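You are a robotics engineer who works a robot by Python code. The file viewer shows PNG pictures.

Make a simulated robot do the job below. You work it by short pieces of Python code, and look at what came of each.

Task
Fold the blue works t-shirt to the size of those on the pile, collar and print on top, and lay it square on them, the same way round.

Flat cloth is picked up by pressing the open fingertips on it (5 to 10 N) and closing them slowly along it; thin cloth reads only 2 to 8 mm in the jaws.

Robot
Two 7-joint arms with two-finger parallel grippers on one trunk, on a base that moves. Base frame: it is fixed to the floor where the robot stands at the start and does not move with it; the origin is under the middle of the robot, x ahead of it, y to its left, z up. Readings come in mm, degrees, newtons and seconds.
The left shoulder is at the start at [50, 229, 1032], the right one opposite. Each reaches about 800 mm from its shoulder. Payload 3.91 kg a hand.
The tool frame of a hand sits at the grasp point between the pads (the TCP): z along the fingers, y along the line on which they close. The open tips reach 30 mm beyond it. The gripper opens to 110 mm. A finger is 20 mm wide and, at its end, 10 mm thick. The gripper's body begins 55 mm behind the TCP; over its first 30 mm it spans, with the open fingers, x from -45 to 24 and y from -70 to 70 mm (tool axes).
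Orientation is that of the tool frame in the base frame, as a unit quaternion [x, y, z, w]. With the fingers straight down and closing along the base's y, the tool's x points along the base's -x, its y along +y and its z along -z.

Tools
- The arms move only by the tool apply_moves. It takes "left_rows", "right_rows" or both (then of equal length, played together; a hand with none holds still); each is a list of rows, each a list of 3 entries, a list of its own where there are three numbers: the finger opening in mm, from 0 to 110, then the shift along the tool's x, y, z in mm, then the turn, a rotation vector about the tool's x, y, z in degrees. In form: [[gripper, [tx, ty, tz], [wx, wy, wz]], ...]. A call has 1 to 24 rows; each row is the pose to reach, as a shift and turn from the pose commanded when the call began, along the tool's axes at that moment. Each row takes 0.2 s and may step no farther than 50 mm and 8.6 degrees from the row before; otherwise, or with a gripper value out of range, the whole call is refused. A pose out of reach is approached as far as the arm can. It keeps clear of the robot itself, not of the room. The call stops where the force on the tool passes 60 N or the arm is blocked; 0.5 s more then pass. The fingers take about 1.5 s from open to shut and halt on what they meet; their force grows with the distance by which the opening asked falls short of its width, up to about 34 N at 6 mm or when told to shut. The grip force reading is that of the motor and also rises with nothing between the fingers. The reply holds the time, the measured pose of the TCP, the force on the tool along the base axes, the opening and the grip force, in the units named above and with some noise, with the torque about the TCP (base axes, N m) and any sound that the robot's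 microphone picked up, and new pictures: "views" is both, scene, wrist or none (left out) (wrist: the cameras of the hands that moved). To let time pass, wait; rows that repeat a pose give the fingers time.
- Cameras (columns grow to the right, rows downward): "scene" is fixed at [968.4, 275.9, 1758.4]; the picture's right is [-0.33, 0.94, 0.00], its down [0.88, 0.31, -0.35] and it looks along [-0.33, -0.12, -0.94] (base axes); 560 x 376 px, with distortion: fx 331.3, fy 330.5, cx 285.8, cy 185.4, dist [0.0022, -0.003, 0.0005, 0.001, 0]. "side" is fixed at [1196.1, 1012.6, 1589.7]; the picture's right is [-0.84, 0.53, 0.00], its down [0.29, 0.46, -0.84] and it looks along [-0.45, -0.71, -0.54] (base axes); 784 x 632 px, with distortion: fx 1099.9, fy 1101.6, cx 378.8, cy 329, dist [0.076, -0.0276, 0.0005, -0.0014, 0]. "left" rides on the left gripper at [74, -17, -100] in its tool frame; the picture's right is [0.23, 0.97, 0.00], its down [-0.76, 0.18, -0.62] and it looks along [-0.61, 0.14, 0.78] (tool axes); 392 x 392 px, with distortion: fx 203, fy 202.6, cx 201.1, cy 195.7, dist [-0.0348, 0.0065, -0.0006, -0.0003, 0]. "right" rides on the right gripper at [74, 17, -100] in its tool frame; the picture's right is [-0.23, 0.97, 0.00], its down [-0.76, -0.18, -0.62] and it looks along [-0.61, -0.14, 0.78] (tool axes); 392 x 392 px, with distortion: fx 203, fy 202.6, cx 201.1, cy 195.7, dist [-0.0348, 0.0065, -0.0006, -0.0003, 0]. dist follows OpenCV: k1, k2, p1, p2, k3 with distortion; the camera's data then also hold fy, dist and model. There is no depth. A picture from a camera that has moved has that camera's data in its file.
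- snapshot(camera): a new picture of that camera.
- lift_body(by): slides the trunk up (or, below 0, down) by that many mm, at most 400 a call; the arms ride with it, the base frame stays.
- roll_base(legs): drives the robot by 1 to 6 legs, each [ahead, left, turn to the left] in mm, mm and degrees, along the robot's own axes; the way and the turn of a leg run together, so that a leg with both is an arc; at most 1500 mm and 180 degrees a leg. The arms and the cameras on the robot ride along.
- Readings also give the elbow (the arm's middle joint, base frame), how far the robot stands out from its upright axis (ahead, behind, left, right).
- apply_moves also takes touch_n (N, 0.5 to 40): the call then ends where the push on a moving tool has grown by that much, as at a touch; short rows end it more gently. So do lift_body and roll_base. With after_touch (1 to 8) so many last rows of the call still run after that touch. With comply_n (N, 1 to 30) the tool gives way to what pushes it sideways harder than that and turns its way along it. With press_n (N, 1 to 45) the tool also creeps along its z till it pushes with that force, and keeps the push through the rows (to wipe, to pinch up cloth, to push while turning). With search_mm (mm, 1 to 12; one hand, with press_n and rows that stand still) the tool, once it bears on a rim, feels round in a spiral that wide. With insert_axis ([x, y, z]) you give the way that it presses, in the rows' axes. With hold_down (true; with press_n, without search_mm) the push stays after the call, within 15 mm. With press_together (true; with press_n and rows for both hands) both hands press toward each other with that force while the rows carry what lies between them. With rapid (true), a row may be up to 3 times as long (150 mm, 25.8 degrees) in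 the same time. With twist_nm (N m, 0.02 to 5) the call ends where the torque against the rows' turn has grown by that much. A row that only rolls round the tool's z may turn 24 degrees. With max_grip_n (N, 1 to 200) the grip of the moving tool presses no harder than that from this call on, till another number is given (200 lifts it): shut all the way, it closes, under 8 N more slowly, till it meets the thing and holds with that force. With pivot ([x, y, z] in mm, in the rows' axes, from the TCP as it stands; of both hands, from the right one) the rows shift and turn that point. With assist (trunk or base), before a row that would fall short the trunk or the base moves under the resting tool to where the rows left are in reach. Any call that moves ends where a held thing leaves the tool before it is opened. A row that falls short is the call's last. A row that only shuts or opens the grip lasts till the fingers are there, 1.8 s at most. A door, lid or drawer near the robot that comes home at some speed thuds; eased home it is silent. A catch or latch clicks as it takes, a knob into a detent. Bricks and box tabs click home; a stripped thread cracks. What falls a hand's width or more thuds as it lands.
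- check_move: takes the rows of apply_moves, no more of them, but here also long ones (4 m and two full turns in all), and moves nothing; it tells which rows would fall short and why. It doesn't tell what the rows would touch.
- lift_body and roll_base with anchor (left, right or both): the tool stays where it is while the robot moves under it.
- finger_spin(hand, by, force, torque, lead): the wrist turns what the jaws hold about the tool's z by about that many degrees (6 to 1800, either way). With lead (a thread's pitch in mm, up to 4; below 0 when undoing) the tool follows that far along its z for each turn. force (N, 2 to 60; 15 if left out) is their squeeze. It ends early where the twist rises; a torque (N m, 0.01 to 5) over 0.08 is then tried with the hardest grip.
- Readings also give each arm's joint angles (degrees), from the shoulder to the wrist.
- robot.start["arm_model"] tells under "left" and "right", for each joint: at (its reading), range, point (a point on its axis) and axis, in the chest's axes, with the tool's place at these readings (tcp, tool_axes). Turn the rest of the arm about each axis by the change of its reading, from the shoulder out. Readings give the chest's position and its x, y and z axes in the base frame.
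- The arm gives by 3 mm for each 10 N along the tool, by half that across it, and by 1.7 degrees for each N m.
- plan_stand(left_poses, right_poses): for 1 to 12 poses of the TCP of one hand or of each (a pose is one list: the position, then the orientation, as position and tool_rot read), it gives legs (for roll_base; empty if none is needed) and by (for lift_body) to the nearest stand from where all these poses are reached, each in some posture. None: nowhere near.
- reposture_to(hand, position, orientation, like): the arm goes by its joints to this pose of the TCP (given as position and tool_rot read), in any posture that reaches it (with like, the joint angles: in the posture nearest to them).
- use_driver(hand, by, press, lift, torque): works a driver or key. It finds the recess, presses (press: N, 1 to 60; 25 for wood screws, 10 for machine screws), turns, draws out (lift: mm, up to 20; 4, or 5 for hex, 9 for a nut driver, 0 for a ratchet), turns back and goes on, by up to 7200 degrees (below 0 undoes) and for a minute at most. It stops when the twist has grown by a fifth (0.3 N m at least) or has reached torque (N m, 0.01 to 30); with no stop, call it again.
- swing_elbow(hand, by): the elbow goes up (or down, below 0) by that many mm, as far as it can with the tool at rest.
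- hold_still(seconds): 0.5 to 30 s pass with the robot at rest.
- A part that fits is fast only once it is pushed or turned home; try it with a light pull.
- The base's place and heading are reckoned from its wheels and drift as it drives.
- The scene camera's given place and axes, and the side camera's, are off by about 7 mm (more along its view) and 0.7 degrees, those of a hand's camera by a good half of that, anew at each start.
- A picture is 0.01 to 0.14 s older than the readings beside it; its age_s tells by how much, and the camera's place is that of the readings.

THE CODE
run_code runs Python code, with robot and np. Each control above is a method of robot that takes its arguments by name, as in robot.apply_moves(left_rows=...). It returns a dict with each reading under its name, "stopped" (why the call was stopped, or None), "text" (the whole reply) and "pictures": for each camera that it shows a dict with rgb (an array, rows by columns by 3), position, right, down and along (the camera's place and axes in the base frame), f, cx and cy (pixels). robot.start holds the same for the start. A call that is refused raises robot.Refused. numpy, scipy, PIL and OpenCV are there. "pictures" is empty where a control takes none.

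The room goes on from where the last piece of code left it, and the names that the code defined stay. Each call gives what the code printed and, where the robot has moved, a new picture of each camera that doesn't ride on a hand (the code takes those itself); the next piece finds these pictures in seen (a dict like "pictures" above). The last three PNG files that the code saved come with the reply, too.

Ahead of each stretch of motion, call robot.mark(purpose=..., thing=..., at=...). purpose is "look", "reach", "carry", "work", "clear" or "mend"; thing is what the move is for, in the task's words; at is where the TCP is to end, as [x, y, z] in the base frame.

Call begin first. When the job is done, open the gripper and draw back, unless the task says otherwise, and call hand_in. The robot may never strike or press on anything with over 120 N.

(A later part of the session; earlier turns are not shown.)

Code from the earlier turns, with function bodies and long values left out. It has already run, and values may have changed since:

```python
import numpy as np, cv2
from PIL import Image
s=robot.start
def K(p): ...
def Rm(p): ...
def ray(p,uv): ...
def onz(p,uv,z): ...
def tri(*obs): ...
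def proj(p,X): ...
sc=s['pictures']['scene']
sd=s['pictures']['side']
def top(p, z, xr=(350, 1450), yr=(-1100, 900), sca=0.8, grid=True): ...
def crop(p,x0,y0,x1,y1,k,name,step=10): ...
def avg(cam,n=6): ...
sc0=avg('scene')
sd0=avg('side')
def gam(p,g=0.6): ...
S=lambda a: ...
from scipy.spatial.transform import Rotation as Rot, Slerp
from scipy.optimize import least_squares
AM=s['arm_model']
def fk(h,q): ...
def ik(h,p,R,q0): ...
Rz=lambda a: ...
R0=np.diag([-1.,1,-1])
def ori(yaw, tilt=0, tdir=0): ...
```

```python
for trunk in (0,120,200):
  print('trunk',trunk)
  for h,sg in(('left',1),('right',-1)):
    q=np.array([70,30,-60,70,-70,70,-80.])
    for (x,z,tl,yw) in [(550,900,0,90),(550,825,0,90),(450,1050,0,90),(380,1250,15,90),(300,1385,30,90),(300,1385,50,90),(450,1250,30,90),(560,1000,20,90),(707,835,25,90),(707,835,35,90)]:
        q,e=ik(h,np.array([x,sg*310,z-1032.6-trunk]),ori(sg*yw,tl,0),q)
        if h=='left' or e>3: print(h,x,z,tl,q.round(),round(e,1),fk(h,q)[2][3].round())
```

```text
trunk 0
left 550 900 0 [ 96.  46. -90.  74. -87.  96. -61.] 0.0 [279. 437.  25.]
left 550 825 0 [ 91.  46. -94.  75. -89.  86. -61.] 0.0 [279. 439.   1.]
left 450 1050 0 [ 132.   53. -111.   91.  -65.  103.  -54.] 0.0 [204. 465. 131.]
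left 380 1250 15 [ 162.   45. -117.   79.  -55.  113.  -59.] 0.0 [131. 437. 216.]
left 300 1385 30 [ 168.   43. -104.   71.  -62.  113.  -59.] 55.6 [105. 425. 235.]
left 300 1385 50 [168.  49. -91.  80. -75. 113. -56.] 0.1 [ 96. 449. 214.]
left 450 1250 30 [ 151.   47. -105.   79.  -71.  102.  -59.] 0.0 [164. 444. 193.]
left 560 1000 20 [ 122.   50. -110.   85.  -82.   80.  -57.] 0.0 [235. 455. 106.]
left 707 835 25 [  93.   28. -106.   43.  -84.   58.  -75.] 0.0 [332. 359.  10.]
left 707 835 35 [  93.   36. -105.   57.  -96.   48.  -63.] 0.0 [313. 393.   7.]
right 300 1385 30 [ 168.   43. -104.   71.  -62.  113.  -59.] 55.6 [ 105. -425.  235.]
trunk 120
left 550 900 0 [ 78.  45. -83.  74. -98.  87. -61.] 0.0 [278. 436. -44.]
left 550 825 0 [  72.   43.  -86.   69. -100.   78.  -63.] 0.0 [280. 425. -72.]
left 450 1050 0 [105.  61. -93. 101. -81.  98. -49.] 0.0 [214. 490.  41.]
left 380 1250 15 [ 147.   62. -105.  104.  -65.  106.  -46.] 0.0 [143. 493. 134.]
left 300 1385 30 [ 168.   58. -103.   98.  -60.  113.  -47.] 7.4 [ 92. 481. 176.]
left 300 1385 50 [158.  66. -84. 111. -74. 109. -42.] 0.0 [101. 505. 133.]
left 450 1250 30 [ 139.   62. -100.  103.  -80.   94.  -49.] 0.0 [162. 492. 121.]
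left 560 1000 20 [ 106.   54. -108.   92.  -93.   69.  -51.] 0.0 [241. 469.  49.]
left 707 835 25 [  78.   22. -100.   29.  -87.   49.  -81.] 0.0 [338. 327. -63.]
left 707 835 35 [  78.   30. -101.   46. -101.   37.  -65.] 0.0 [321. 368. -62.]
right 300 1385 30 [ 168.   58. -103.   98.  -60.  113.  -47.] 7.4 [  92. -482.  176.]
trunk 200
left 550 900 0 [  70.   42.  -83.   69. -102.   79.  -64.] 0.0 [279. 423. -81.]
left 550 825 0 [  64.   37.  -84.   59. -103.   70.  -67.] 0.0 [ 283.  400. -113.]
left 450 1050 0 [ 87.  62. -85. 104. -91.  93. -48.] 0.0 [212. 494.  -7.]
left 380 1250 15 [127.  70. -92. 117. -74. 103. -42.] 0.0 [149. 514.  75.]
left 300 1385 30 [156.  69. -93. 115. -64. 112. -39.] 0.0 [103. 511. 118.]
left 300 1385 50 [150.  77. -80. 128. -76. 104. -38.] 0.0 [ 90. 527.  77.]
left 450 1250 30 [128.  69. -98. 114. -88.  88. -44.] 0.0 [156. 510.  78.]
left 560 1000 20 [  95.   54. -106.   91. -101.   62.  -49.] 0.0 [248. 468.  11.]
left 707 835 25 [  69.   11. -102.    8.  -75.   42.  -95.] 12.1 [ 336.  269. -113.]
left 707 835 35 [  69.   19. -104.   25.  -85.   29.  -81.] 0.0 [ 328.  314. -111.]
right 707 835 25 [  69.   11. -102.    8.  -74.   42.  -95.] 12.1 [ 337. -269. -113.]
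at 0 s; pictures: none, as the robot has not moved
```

```python
from scipy.interpolate import PchipInterpolator
st=dict(s)
def upd(r,show=True):
    global st
    for k,v in r.items():
        if k not in('pictures',): st[k]=v
    if show:
        print('t',r.get('clock'),'stopped',r.get('stopped'),'base',r.get('robot x, y, heading'),'chest',r.get('chest position'))
        for h in('left','right'):
            if h+'_position' in r: print(' ',h,r[h+'_position'],'F',r.get(h+'_ft_force'),'gap',r.get(h+'_finger_gap'),r.get(h+'_finger_force'),'q',r.get(h+'_joint angles'))
    return r
def pose(h): return np.array(st[h+'_position'],float),Rot.from_quat(st[h+'_tool_rot']).as_matrix()
def torows(h,seq):
    p0,R_=pose(h)
    return [[float(np.clip(g,0,110)),[float(v) for v in R_.T@(p-p0)],[float(v) for v in np.degrees(Rot.from_matrix(R_.T@R).as_rotvec())]] for p,R,g in seq]
def sample(h,wps,ts,T,g0=None):
    p0,R_=pose(h)
    P=np.array([p0]+[np.array(w[0],float) for w in wps]);Rs=Rot.from_matrix([R_]+[w[1] for w in wps])
    G=[wps[0][2] if g0 is None else g0]+[w[2] for w in wps]
    ip=PchipInterpolator(T,P,axis=0) if len(T)>2 else (lambda t:P[0]+(P[1]-P[0])*t/T[1])
    sl=Slerp(T,Rs)
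    return [(ip(t),sl(t).as_matrix(),np.interp(t,T,G)) for t in ts]
def plan(step=40,rstep=7,g0={},ease=True,**W):
    n=len(next(iter(W.values())));d=np.zeros(n)
    for h,wps in W.items():
        p,R=pose(h)
        for i,w in enumerate(wps):
            d[i]=max(d[i],np.linalg.norm(np.array(w[0])-p)/step,np.degrees(Rot.from_matrix(R.T@w[1]).magnitude())/rstep,1e-3);p,R=np.array(w[0],float),w[1]
    T=np.r_[0,np.cumsum(d)];N=int(np.ceil(T[-1]))
    while True:
        if ease and N>=3:
            w=np.ones(N+1);w[0]=.55;w[-1]=.45;ts=np.cumsum(w)/w.sum()*T[-1]
        else: ts=np.arange(1,N+1)/N*T[-1]
        ts=np.minimum(ts,T[-1])
        seqs={h:sample(h,W[h],ts,T,g0.get(h)) for h in W};ok=True
        for h,q in seqs.items():
            p,R=pose(h)
            for pp,RR,g in q:
                if np.linalg.norm(pp-p)>49 or np.degrees(Rot.from_matrix(R.T@RR).magnitude())>8.4: ok=False
                p,R=pp,RR
        if ok: return seqs
        N+=1
def rowsof(seqs): return {h+'_rows':torows(h,q) for h,q in seqs.items()}
def chk(seqs):
    r=robot.check_move(**rowsof(seqs));print(len(next(iter(seqs.values()))),'rows:',r['text'])
def run(seqs,show=True,**kw):
    N=len(next(iter(seqs.values())))
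    for i in range(0,N,24):
        r=upd(robot.apply_moves(**rowsof({h:q[i:i+24] for h,q in seqs.items()}),**kw),show)
        if r['stopped']: break
    return r
def leg(x,y,hd):
    bx,by,bh=st['robot x, y, heading'];dv=(Rz(-bh)@np.array([x-bx,y-by,0]))[:2];th=np.radians(hd-bh)
    if abs(th)>1e-3:
        V=np.array([[np.sin(th),-(1-np.cos(th))],[1-np.cos(th),np.sin(th)]])/th;dv=np.linalg.solve(V,dv)
    return [float(dv[0]),float(dv[1]),float(hd-bh)]
HD=15.3
C=np.array([1059.4,-265.3,0]);A_=Rz(HD)@[1,0,0];D_=Rz(HD)@[0,1,0]
def SH(a,d,z): return C+a*A_+d*D_+np.array([0,0,z])
robot.mark(purpose='reach',thing='blue works t-shirt',at=[float(v) for v in SH(-150,64,830)])
r=upd(robot.lift_body(by=140))
b=SH(-700,372,0);print(b,leg(b[0],b[1],HD))
r=upd(robot.roll_base(legs=[leg(b[0],b[1],HD)]));print(r['text'])
```

```text
t 2.3 stopped None base [3.3, -0.9, 0.1] chest [0.1, -0.0, 1172.6]
  left [352.3, 292.8, 1244.7] F [-0.2, 0.2, 0.0] gap 110.0 0.2 q [-10.8, 130.9, 38.2, 104.5, -44.7, 98.1, -143.5]
  right [405.7, -85.7, 1241.4] F [0.1, 0.1, -0.2] gap 110.0 0.0 q [136.4, 24.5, -104.2, 89.2, -48.6, 97.5, -118.3]
[286.  -91.2   0. ] [268.8889646001391, -127.74032338486228, 15.200000000000001]
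t 4.7 stopped None base [280.8, -89.1, 15.6] chest [286.3, -87.9, 1172.5]
  left [546.5, 288.9, 1245.2] F [0.2, 0.1, 0.0] gap 110.0 0.0 q [-10.8, 131.0, 38.3, 104.4, -44.7, 98.1, -143.5]
  right [700.0, -60.8, 1241.9] F [0.4, 0.0, -0.2] gap 110.0 0.1 q [136.4, 24.5, -104.2, 89.1, -48.5, 97.6, -118.4]
clock: 4.7
left_position: [546.5, 288.9, 1245.2]
left_tool_rot: [-0.14, 0.99, -0.002, -0.001]
left_ft_force: [0.2, 0.1, 0.0]
left_torque: [-0.01, 0.02, -0.01]
left_finger_gap: 110.0
left_finger_force: 0.0
left_joint angles: [-10.8, 131.0, 38.3, 104.4, -44.7, 98.1, -143.5]
left_elbow: [264.9, 379.1, 1378.9]
right_position: [700.0, -60.8, 1241.9]
right_tool_rot: [-0.14, 0.99, 0.0, 0.0]
right_ft_force: [0.4, 0.0, -0.2]
right_torque: [-0.01, 0.05, 0.0]
right_finger_gap: 110.0
right_finger_force: 0.1
right_joint angles: [136.4, 24.5, -104.2, 89.1, -48.5, 97.6, -118.4]
right_elbow: [622.1, -347.0, 1379.0]
trunk travel left (down, up): [-393.0, 110.0]
robot x, y, heading: [280.8, -89.1, 15.6]
stands out: [450.0, 300.0, 530.0, 410.0]
chest position: [286.3, -87.9, 1172.5]
chest axes: [[0.963, 0.2693, -0.0005], [-0.2693, 0.963, 0.0002], [0.0005, 0.0, 1.0]]
at 5 s; pictures: scene, side
```

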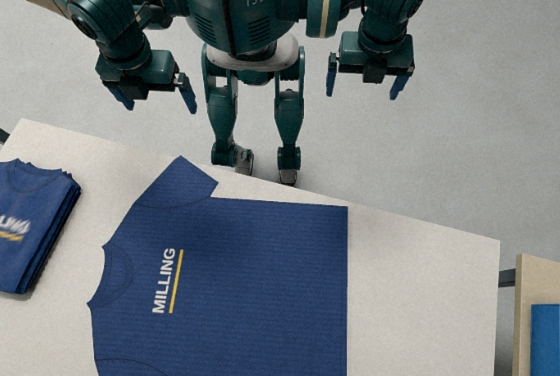

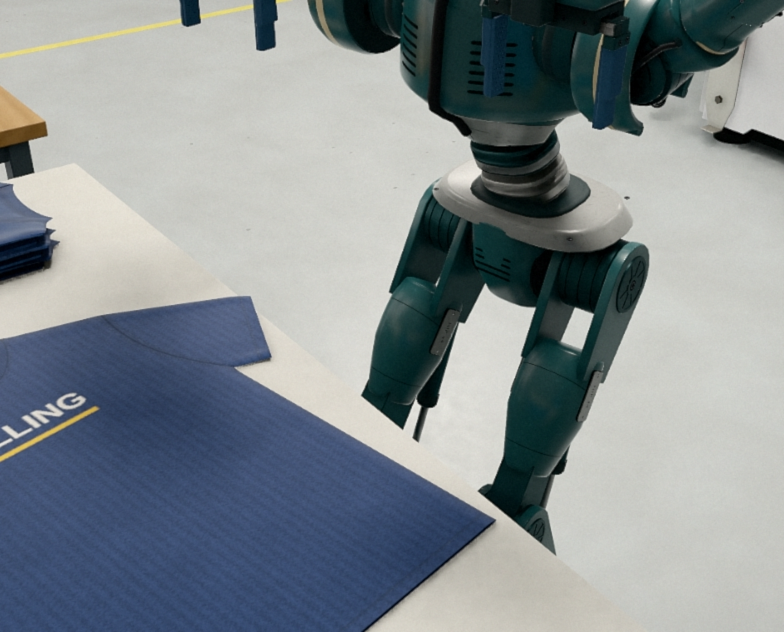

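```python
OL=lambda t=0:ori(HD+90,t,HD);OR=lambda t=0:ori(HD-90,t,HD)
gL=SH(-150,682,0);gR=SH(-150,64,0);print(gL,gR)
Z=lambda z:np.array([0,0,z*1.])
sq=plan(step=45,rstep=8,g0={'left':110,'right':110},left=[(gL+Z(890),OL(),50)],right=[(gR+Z(890),OR(),50)])
chk(sq)
sq2=plan(step=45,rstep=8,g0={'left':110,'right':110},left=[(gL+Z(890),OL(),50),(gL+Z(825),OL(),50)],right=[(gR+Z(890),OR(),50),(gR+Z(825),OR(),50)])
chk(sq2)
```

```text
[734.8 352.9   0. ] [ 897.8 -243.1    0. ]
13 rows: left hand would fall short: row 12, 13 (row 12: joint 1, 2 at its end (1 is at the shoulder); short by 9.0 mm and 2.0 degrees; another posture of the arm reaches the last pose; with assist the robot looks for a place from which the rows are in reach)
14 rows: left hand would fall short: row 12, 13, 14 (row 12: joint 1, 2 at its end (1 is at the shoulder); short by 37.0 mm and 7.0 degrees; another posture of the arm reaches the last pose; with assist the robot looks for a place from which the rows are in reach)
at 5 s; pictures: scene, side
```

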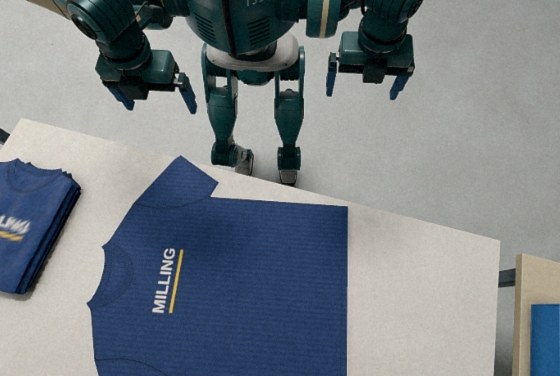

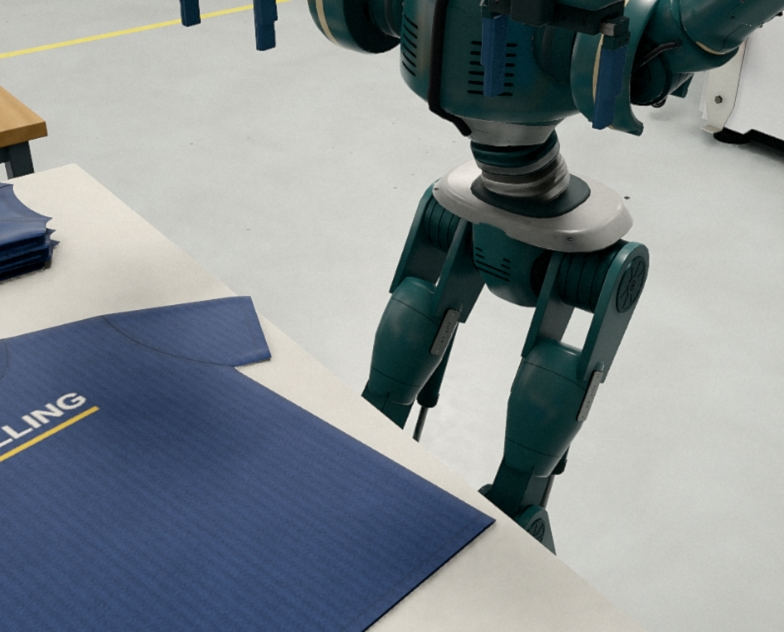

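```python
robot.mark(purpose='reach',thing='blue works t-shirt, near fold line at hem and shoulder',at=[float(v) for v in gL+Z(830)])
r=upd(robot.reposture_to(hand='left',position=[float(v) for v in gL+Z(930)],orientation=[float(v) for v in Rot.from_matrix(OL()).as_quat()],like=[80,45,-83,74,-98,87,-61]))
sq=plan(step=45,rstep=8,g0={'left':110,'right':110},left=[(gL+Z(880),OL(),50)],right=[(gR+Z(880),OR(),50)])
r=run(sq,views='wrist')
def wr(r=None,name='w.png',k=2,marks=None):
    ims=[];out={}
    for h in('left','right'):
        p=avg(h,3);out[h]=p;im=np.array(Image.fromarray(gam(p,.75)['rgb']).resize((392*k,392*k),Image.BICUBIC))
        if marks is not None:
            for uv in proj(p,marks): cv2.circle(im,(int((uv[0]+.5)*k),int((uv[1]+.5)*k)),4,(255,0,0),1)
        ims.append(im)
    Image.fromarray(np.hstack(ims)).save(name);return out
W=wr(marks=[gL+Z(800),gR+Z(800),[631,355,800],[983.9,-286.1,800],[837,-262,800]])
```

```text
t 8.7 stopped None base [281.2, -89.2, 15.6] chest [286.3, -87.9, 1172.3]
  left [735.3, 353.2, 929.5] F [0.0, 0.2, 0.1] gap 110.0 0.0 q [79.4, 44.7, -82.3, 74.6, -97.4, 88.3, -60.9]
  right [700.0, -60.8, 1242.3] F [0.0, 0.3, -0.1] gap 110.0 0.1 q [136.4, 24.5, -104.2, 89.1, -48.5, 97.6, -118.4]
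t 11.9 stopped None base [281.2, -89.2, 15.6] chest [286.3, -88.0, 1172.8]
  left [734.9, 352.5, 880.6] F [-0.2, -0.1, 0.2] gap 49.1 0.0 q [74.7, 43.6, -83.5, 72.1, -99.2, 82.7, -61.8]
  right [897.5, -244.2, 879.5] F [-0.2, 0.2, 0.0] gap 49.0 0.0 q [98.1, 40.9, -125.0, 73.0, -74.0, 63.8, -63.4]
at 12 s; pictures: scene, side, w.png
```

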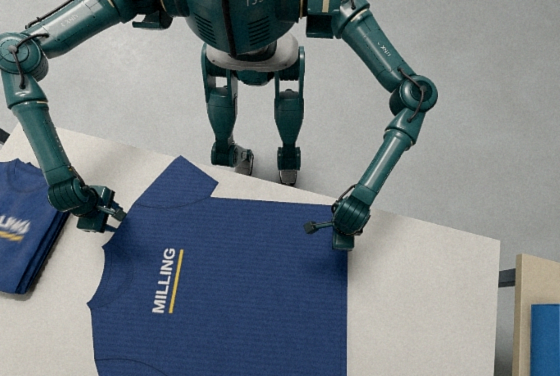

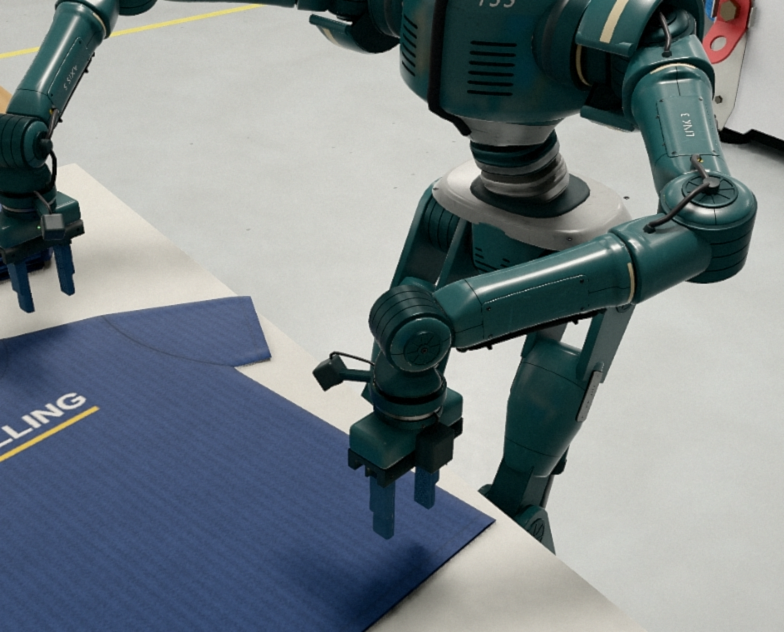

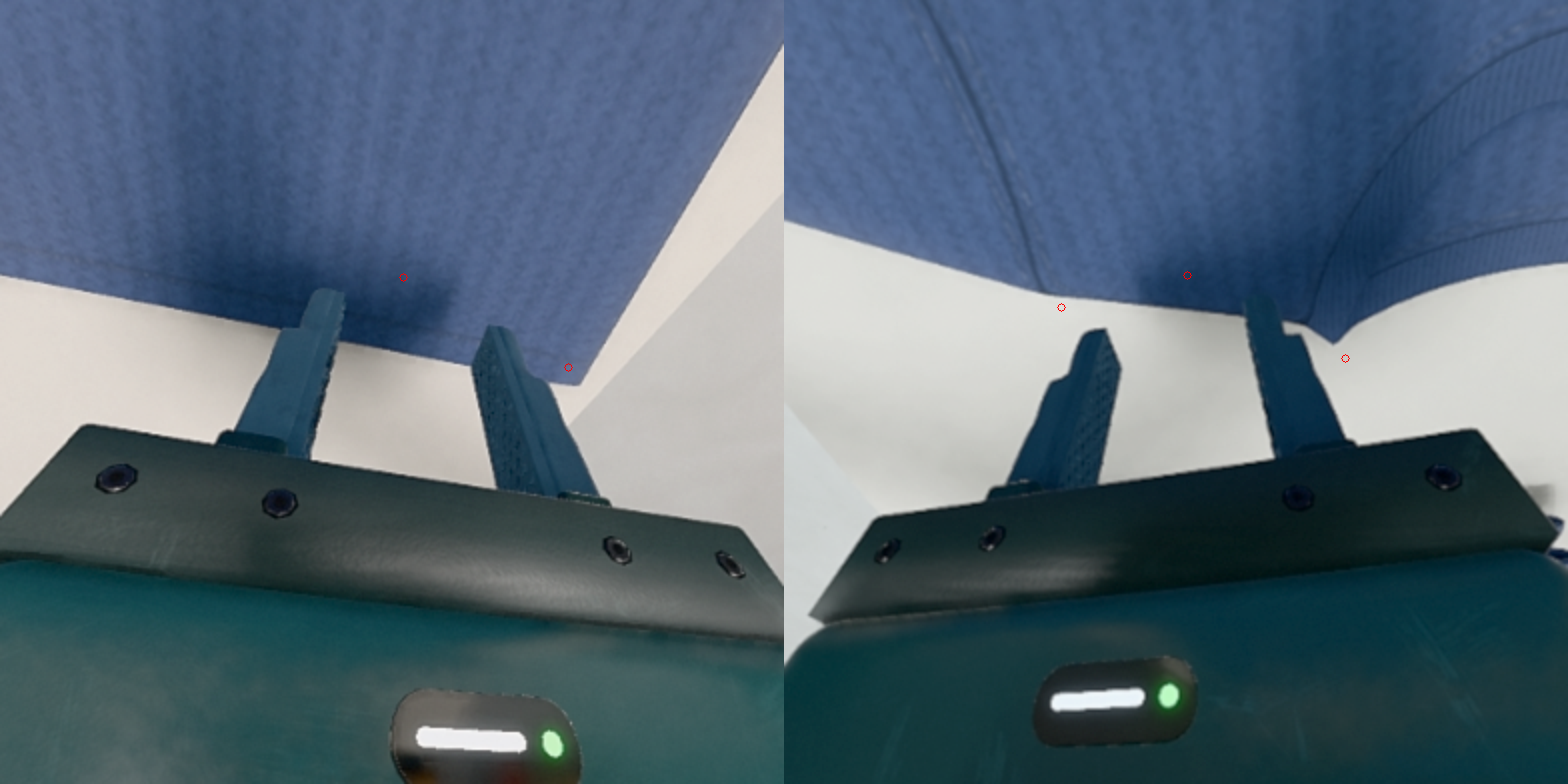

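```python
def px(u,v,k=2,off=0): return ((u-off+.5)/k-.5,(v+.5)/k-.5)
def toS(p): return np.array([(p-C)@A_,(p-C)@D_,p[2]])
for z in(795,800,805):
    print(z,'hem corner',toS(onz(W['left'],px(580,385),z)),'hem',toS(onz(W['left'],px(0,276),z)),'side',toS(onz(W['left'],px(783,44),z)))
    print('   neck tip',toS(onz(W['right'],px(1334,344,2,784),z)),'shoulder',toS(onz(W['right'],px(1046,293,2,784),z)),'neckbase',toS(onz(W['right'],px(1308,324,2,784),z)))
print('scene',toS(np.array([631,355,0])),toS(np.array([983.9,-286.1,0])),toS(np.array([837,-262,0])))
```

```text
795 hem corner [-265.5  724.4  795. ] hem [ 41.6 726.6 795. ] side [-262.5  567.4  795. ]
   neck tip [-82.8   7.  795. ] shoulder [-219.8   68.7  795. ] neckbase [-95.8  22.3 795. ]
800 hem corner [-262.   721.3  800. ] hem [ 36.9 723.4 800. ] side [-259.   568.5  800. ]
   neck tip [-84.2  10.4 800. ] shoulder [-217.5   70.5  800. ] neckbase [-96.9  25.4 800. ]
805 hem corner [-258.4  718.2  805. ] hem [ 32.2 720.3 805. ] side [-255.5  569.7  805. ]
   neck tip [-85.5  13.9 805. ] shoulder [-215.2   72.3  805. ] neckbase [-97.9  28.4 805. ]
scene [-249.5  711.4    0. ] [-78.3  -0.1   0. ] [-213.6   61.9    0. ]
at 12 s; pictures: none, as the robot has not moved
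```

```python
gL=SH(-160,698,0);gR=SH(-153.5,72,0)
r=run(plan(step=20,left=[(gL+Z(840),OL(),50)],right=[(gR+Z(840),OR(),50)]),views='none')
still=lambda g,n:[[g,[0,0,0],[0,0,0]] for i in range(n)]
r=upd(robot.apply_moves(left_rows=still(50,6),right_rows=still(50,6),press_n=7,views='none'));print(r['text'])
W=wr()
```

```text
t 13.2 stopped None base [281.3, -89.2, 15.6] chest [286.4, -88.0, 1172.8]
  left [720.8, 365.9, 839.9] F [0.0, 0.1, 0.2] gap 49.1 0.2 q [70.4, 45.3, -84.4, 71.8, -100.8, 77.4, -63.3]
  right [892.2, -235.5, 840.4] F [0.2, 0.3, -0.1] gap 49.0 0.0 q [93.4, 38.4, -125.2, 70.9, -75.3, 60.3, -62.0]
t 14.5 stopped None base [281.2, -89.2, 15.6] chest [285.1, -88.3, 1173.0]
  left [720.7, 365.3, 831.5] F [-0.2, 0.9, 7.6] gap 49.1 0.0 q [69.6, 44.5, -84.6, 70.6, -101.0, 76.5, -63.8]
  right [892.0, -235.4, 832.4] F [-1.4, -1.2, 7.4] gap 49.0 0.0 q [92.1, 38.0, -125.1, 70.0, -75.5, 59.4, -62.2]
clock: 14.5
left_position: [720.7, 365.3, 831.5]
left_tool_rot: [0.794, -0.607, 0.001, -0.003]
left_ft_force: [-0.2, 0.9, 7.6]
left_mean force: [-0.04, 0.42, 2.67]
left_torque: [-0.01, 0.2, -0.02]
left_finger_gap: 49.1
left_finger_force: 0.0
left_joint angles: [69.6, 44.5, -84.6, 70.6, -101.0, 76.5, -63.8]
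left_elbow: [431.0, 401.0, 1093.0]
right_position: [892.0, -235.4, 832.4]
right_tool_rot: [0.606, 0.795, -0.001, 0.001]
right_ft_force: [-1.4, -1.2, 7.4]
right_mean force: [-0.49, -0.31, 3.09]
right_torque: [0.02, 0.0, 0.0]
right_finger_gap: 49.0
right_finger_force: 0.0
right_joint angles: [92.1, 38.0, -125.1, 70.0, -75.5, 59.4, -62.2]
right_elbow: [688.9, -397.9, 1170.9]
left joints allow a turn about the tool's z of: [100.0, -240.0]
right joints allow a turn about the tool's z of: [240.0, -110.0]
trunk travel left (down, up): [-393.0, 110.0]
robot x, y, heading: [281.2, -89.2, 15.6]
stands out: [600.0, 300.0, 490.0, 480.0]
chest position: [285.1, -88.3, 1173.0]
chest axes: [[0.963, 0.2695, 0.0015], [-0.2695, 0.963, 0.0], [-0.0014, -0.0004, 1.0]]
at 15 s; pictures: scene, side, w.png
```

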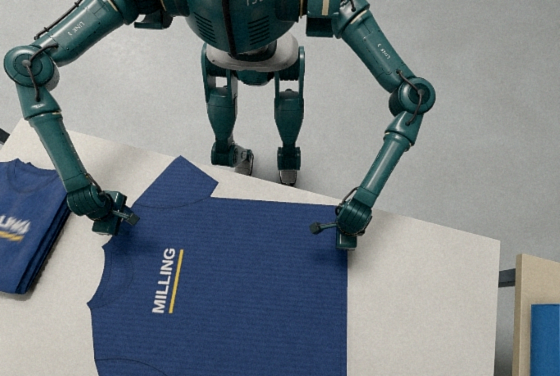

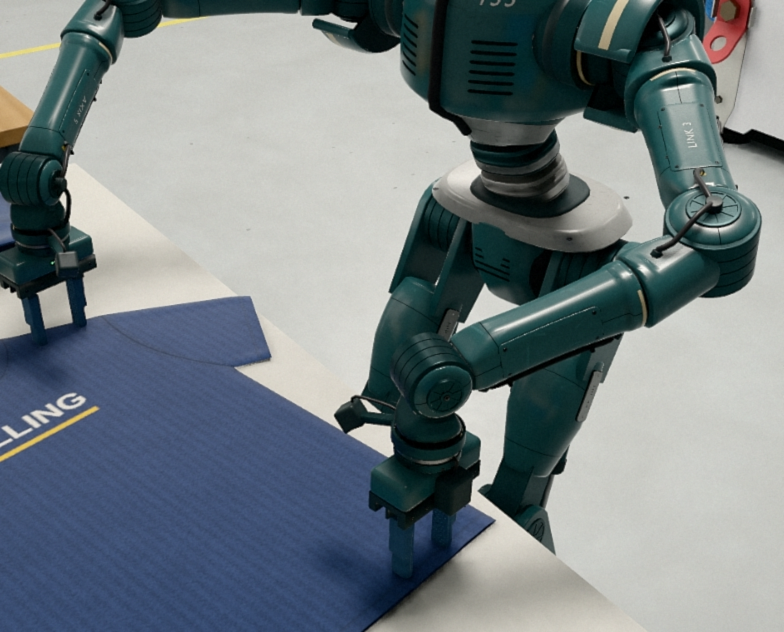

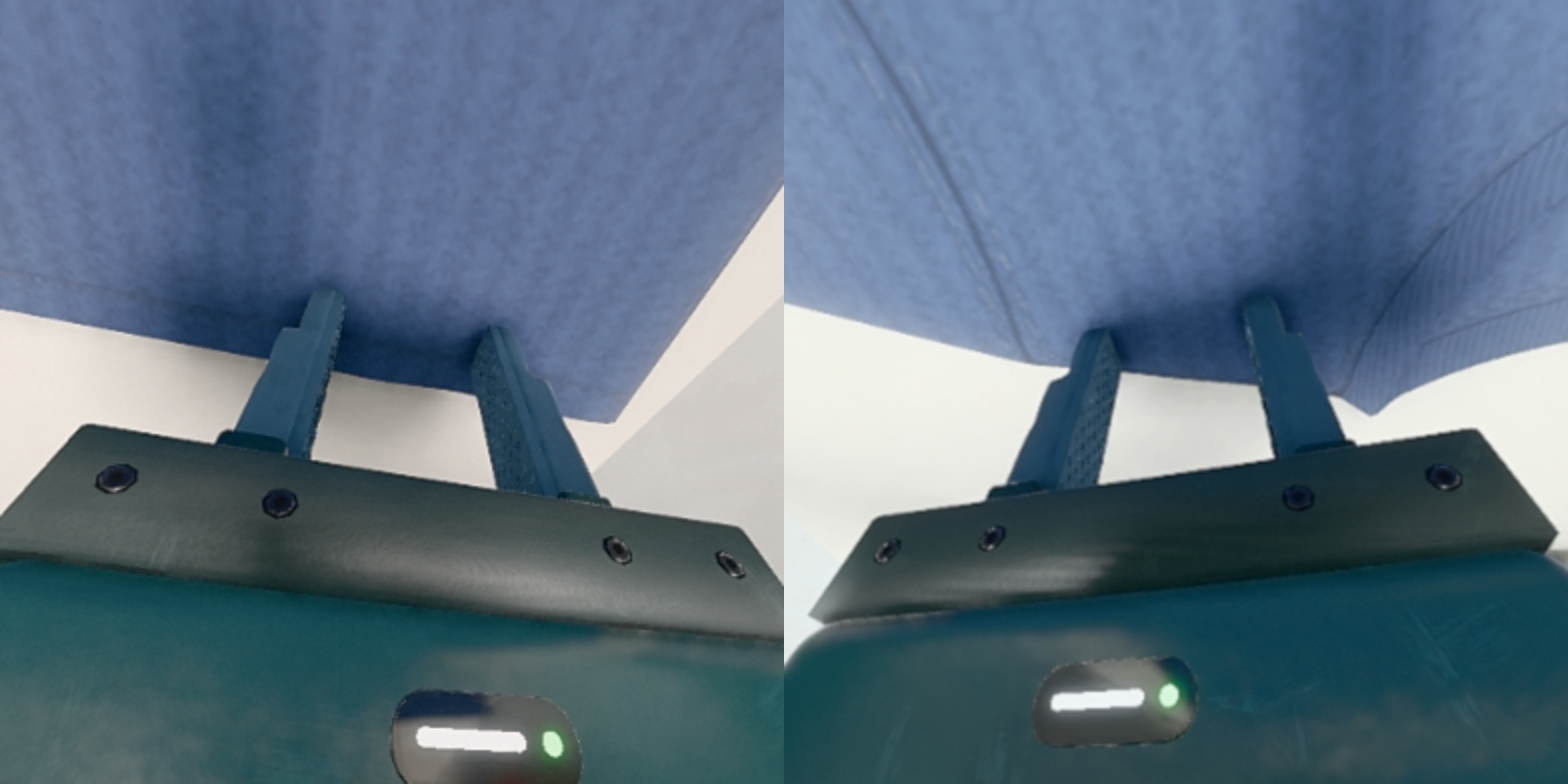

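```python
def closing(g0,n=8): return [[float(g),[0,0,0],[0,0,0]] for g in list(np.linspace(g0,0,n+1)[1:])+[0]]
r=upd(robot.apply_moves(left_rows=closing(50),right_rows=closing(50),press_n=7,views='none'))
W=wr()
```

```text
t 22.8 stopped None base [281.2, -89.2, 15.6] chest [285.4, -88.3, 1172.8]
  left [722.0, 365.3, 831.3] F [0.1, 0.0, 9.2] gap 5.8 5.4 q [69.5, 44.5, -84.4, 70.4, -101.0, 76.3, -63.7]
  right [893.0, -235.0, 832.6] F [1.7, 1.2, 5.4] gap 3.2 33.7 q [92.0, 38.3, -124.6, 70.1, -75.6, 59.2, -62.3]
at 23 s; pictures: scene, side, w.png
```

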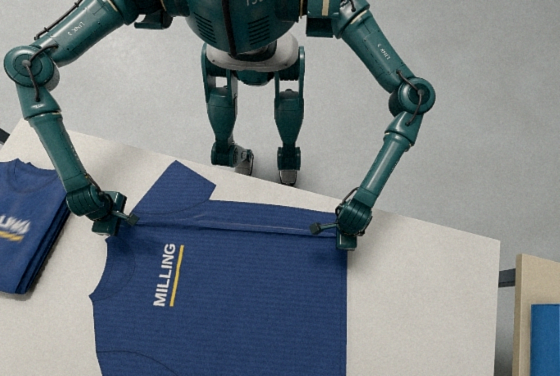

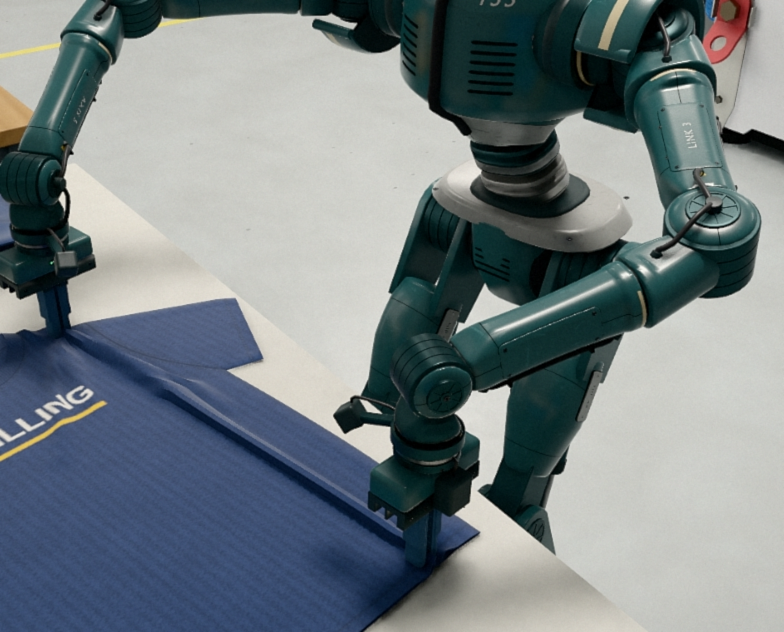

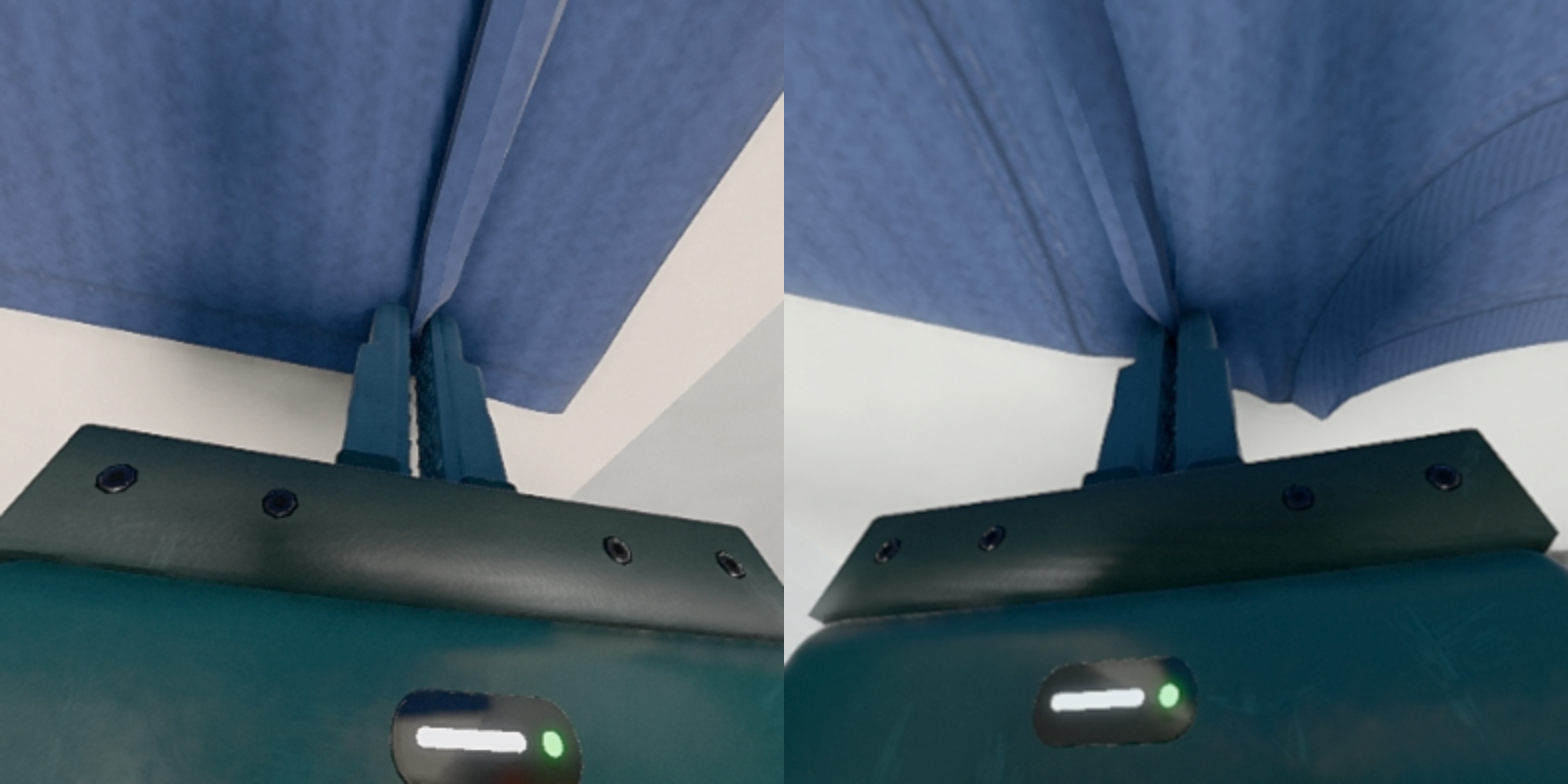

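```python
print(r['text'][:900])
robot.mark(purpose='work',thing='blue works t-shirt: turn it over with the near side folded',at=[float(v) for v in SH(170,72,840)])
pL=pose('left')[0];pR=pose('right')[0]
sq={'left':[(pL+Z(dz),OL(),0) for dz in(0,3,12,28,48,60)],'right':[(pR+Z(dz),OR(),0) for dz in(0,3,12,28,48,60)]}
r=run(sq,views='none')
W=wr()
```

```text
clock: 22.8
left_position: [722.0, 365.3, 831.3]
left_tool_rot: [0.795, -0.606, 0.005, -0.003]
left_ft_force: [0.1, 0.0, 9.2]
left_mean force: [0.47, -0.09, 6.9]
left_torque: [-0.02, 0.05, -0.01]
left_finger_gap: 5.8
left_finger_force: 5.4
left_joint angles: [69.5, 44.5, -84.4, 70.4, -101.0, 76.3, -63.7]
left_elbow: [431.1, 400.9, 1092.0]
right_position: [893.0, -235.0, 832.6]
right_tool_rot: [0.607, 0.795, 0.003, 0.0]
right_ft_force: [1.7, 1.2, 5.4]
right_mean force: [0.34, 0.63, 6.94]
right_torque: [-0.01, 0.01, -0.02]
right_finger_gap: 3.2
right_finger_force: 33.7
right_joint angles: [92.0, 38.3, -124.6, 70.1, -75.6, 59.2, -62.3]
right_elbow: [689.0, -399.0, 1170.1]
left joints allow a turn about the tool's z of: [100.0, -240.0]
right joints allow a turn about the tool's z of: [240.0, -110.0]
trunk travel left (down, up): [-393.0, 110.0]
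robot x, y, heading: [281.2, -89.2, 15.6]
stand
t 24.4 stopped None base [281.2, -89.2, 15.6] chest [286.6, -88.0, 1172.8]
  left [721.2, 365.3, 887.3] F [0.4, -0.5, -0.1] gap 4.0 33.6 q [74.6, 46.6, -82.8, 74.7, -99.0, 83.7, -62.5]
  right [892.5, -235.5, 888.7] F [0.1, 0.5, -0.2] gap 3.2 34.3 q [98.6, 40.7, -123.5, 74.4, -75.1, 66.0, -61.2]
at 25 s; pictures: scene, side, w.png
```

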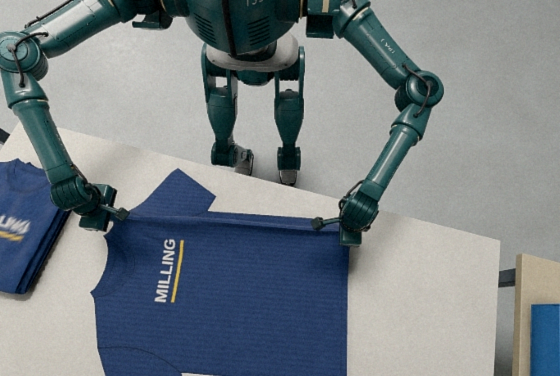

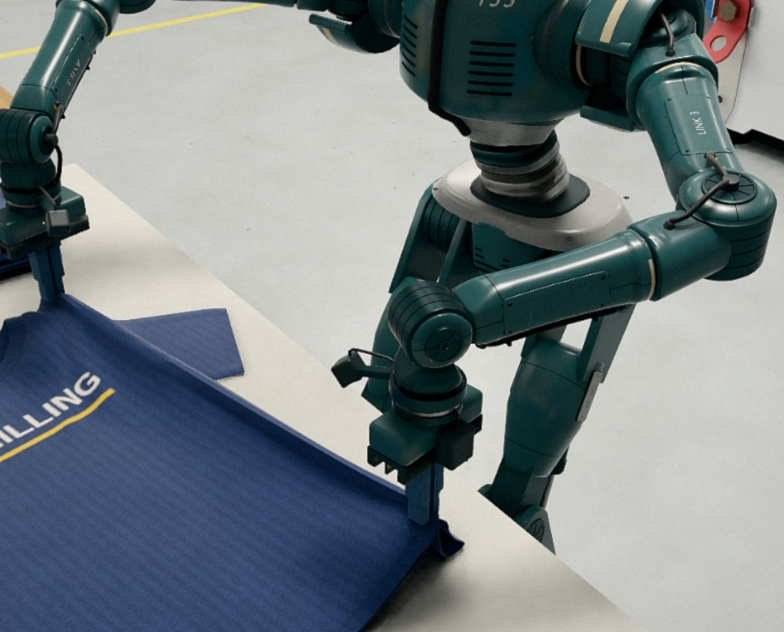

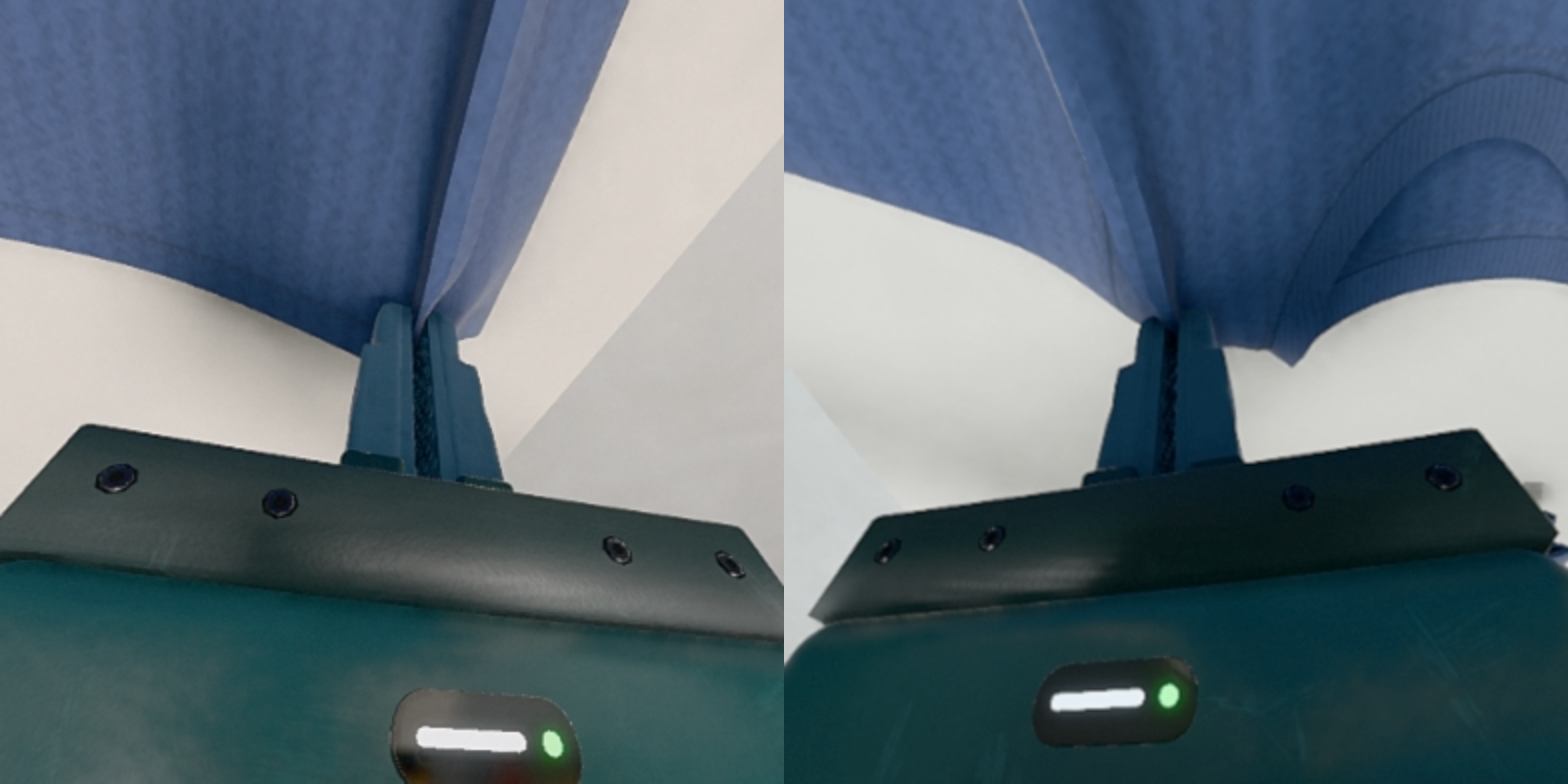

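```python
sd1=avg('side');crop(gam(sd1),340,460,520,632,6,'a.png');crop(gam(sd1),0,250,260,440,5,'b.png')
```

```text
at 25 s; pictures: a.png, b.png
```

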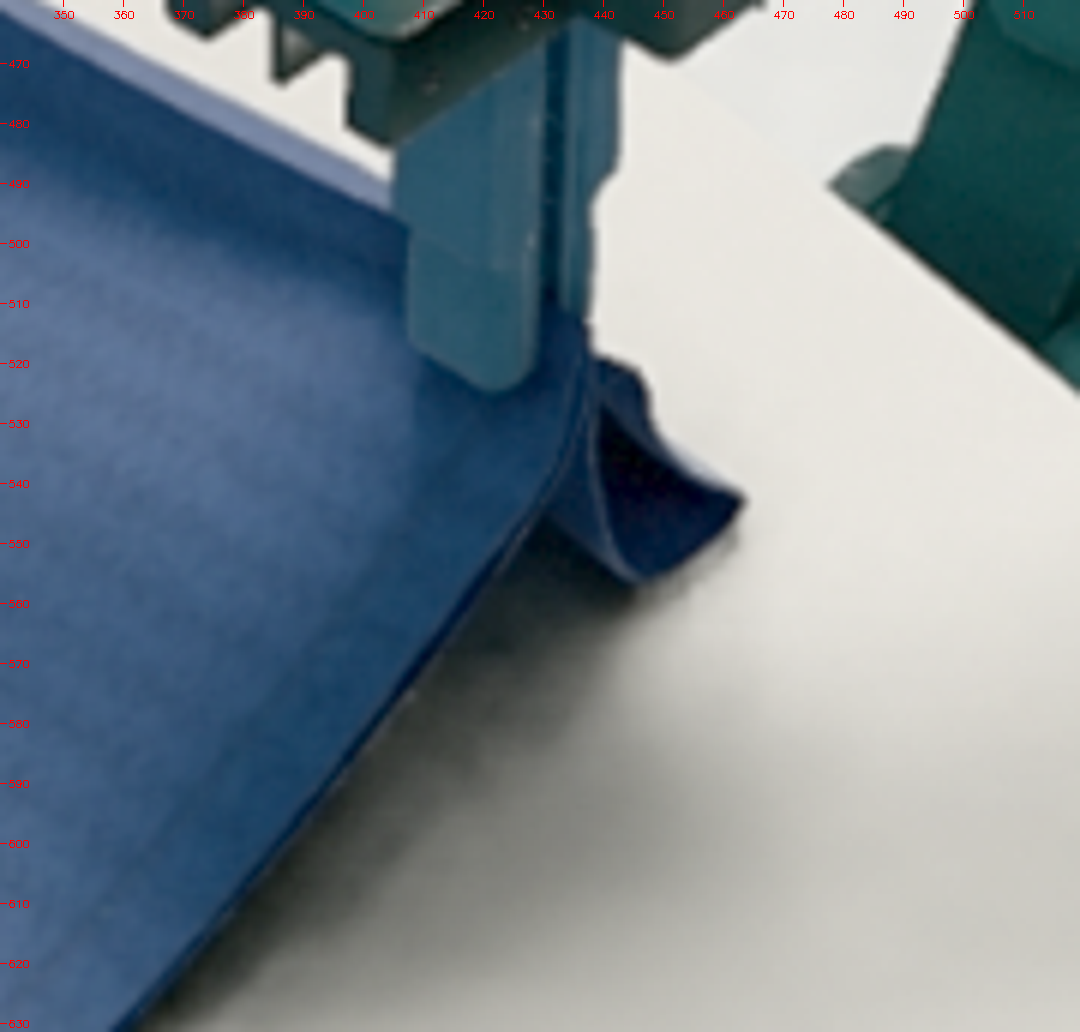

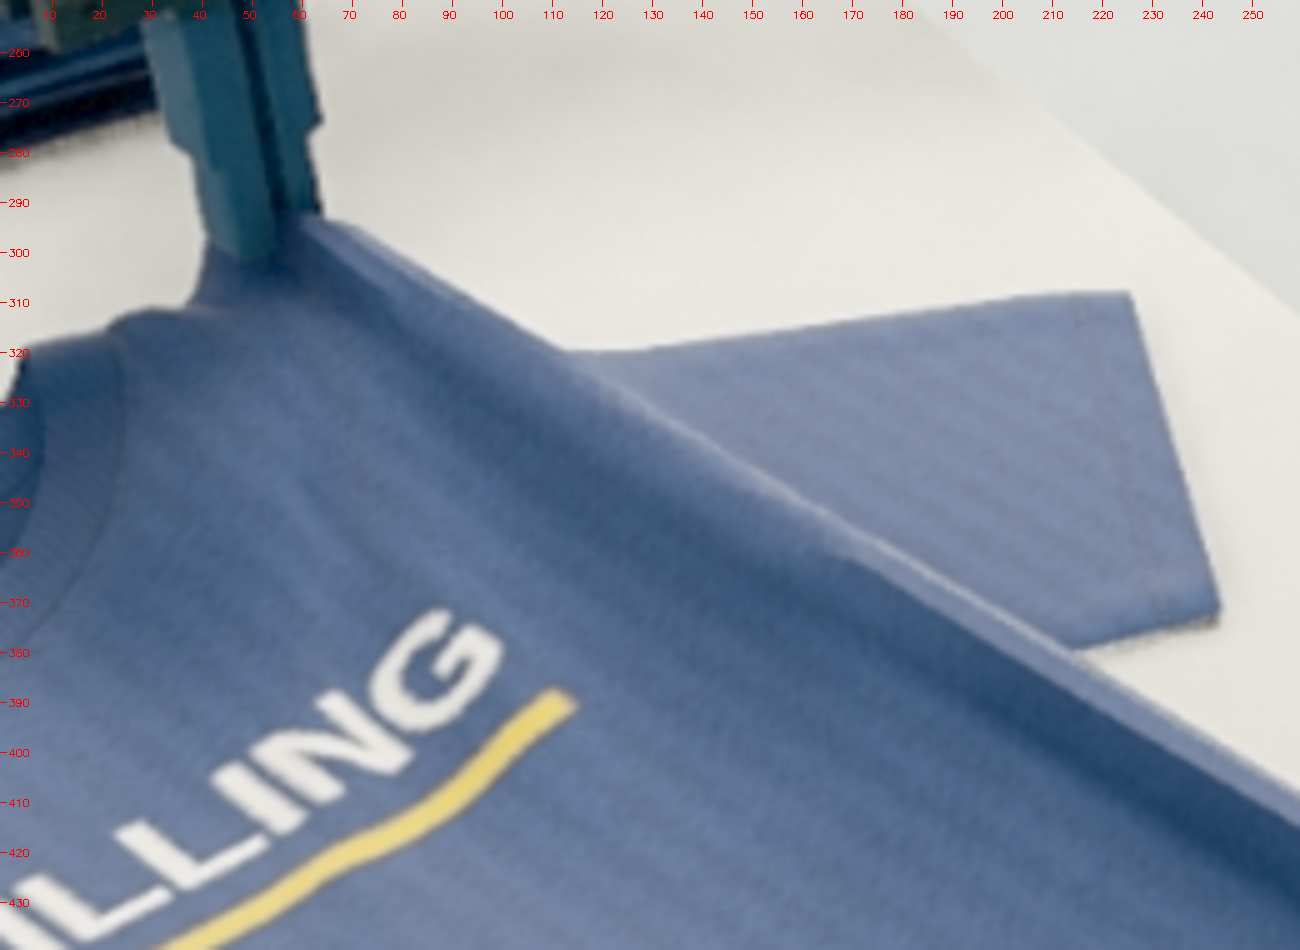

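```python
def tipw(tip,R,g): return (np.array(tip,float)-30*R[:,2],R,g)
dL,dR=toS(pose('left')[0])[1],toS(pose('right')[0])[1];print(toS(pose('left')[0]),toS(pose('right')[0]))
def both(path,ex=2.5,g=0):
    return dict(left=[tipw(SH(a-3,dL+ex,z),OL(t),g) for a,z,t in path],right=[tipw(SH(a+3,dR-ex,z),OR(t),g) for a,z,t in path])
sq=plan(step=35,**both([(-175,1000,4),(-260,1190,18),(-405,1352,42)]))
chk(sq)
```

```text
[-159.8  697.5  887.3] [-153.1   72.8  888.7]
18 rows: every row is in reach
at 25 s; pictures: scene, side
```

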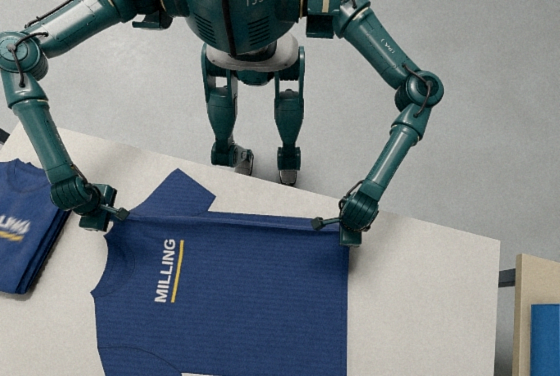

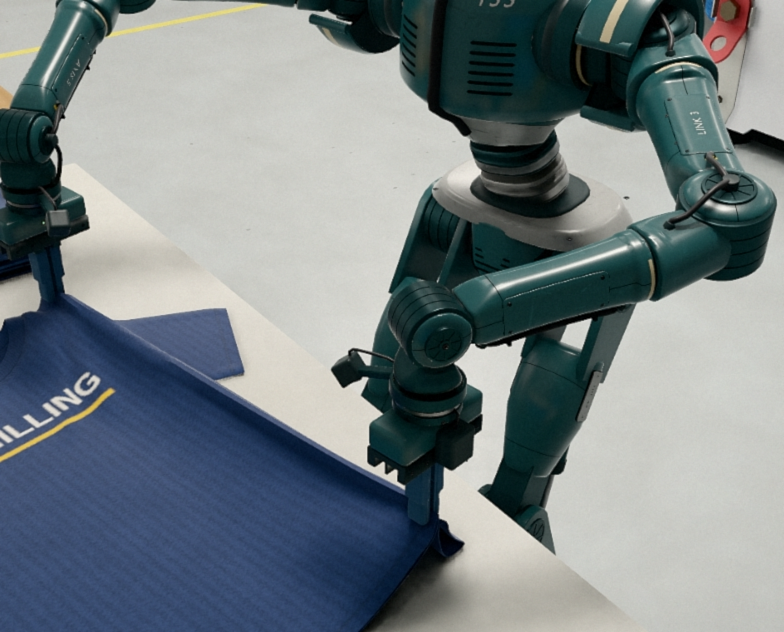

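```python
r=run(sq,views='none')
W=wr()
```

```text
t 28.7 stopped None base [281.3, -89.1, 15.6] chest [286.5, -88.0, 1172.6]
  left [460.5, 297.3, 1373.3] F [0.4, -0.9, -0.4] gap 3.8 34.9 q [157.1, 70.4, -81.2, 113.7, -67.4, 115.4, -41.2]
  right [632.1, -307.4, 1373.8] F [0.1, 1.3, -1.0] gap 3.2 34.0 q [160.1, 67.7, -85.1, 114.5, -66.1, 113.2, -37.8]
at 32 s; pictures: scene, side, w.png
```

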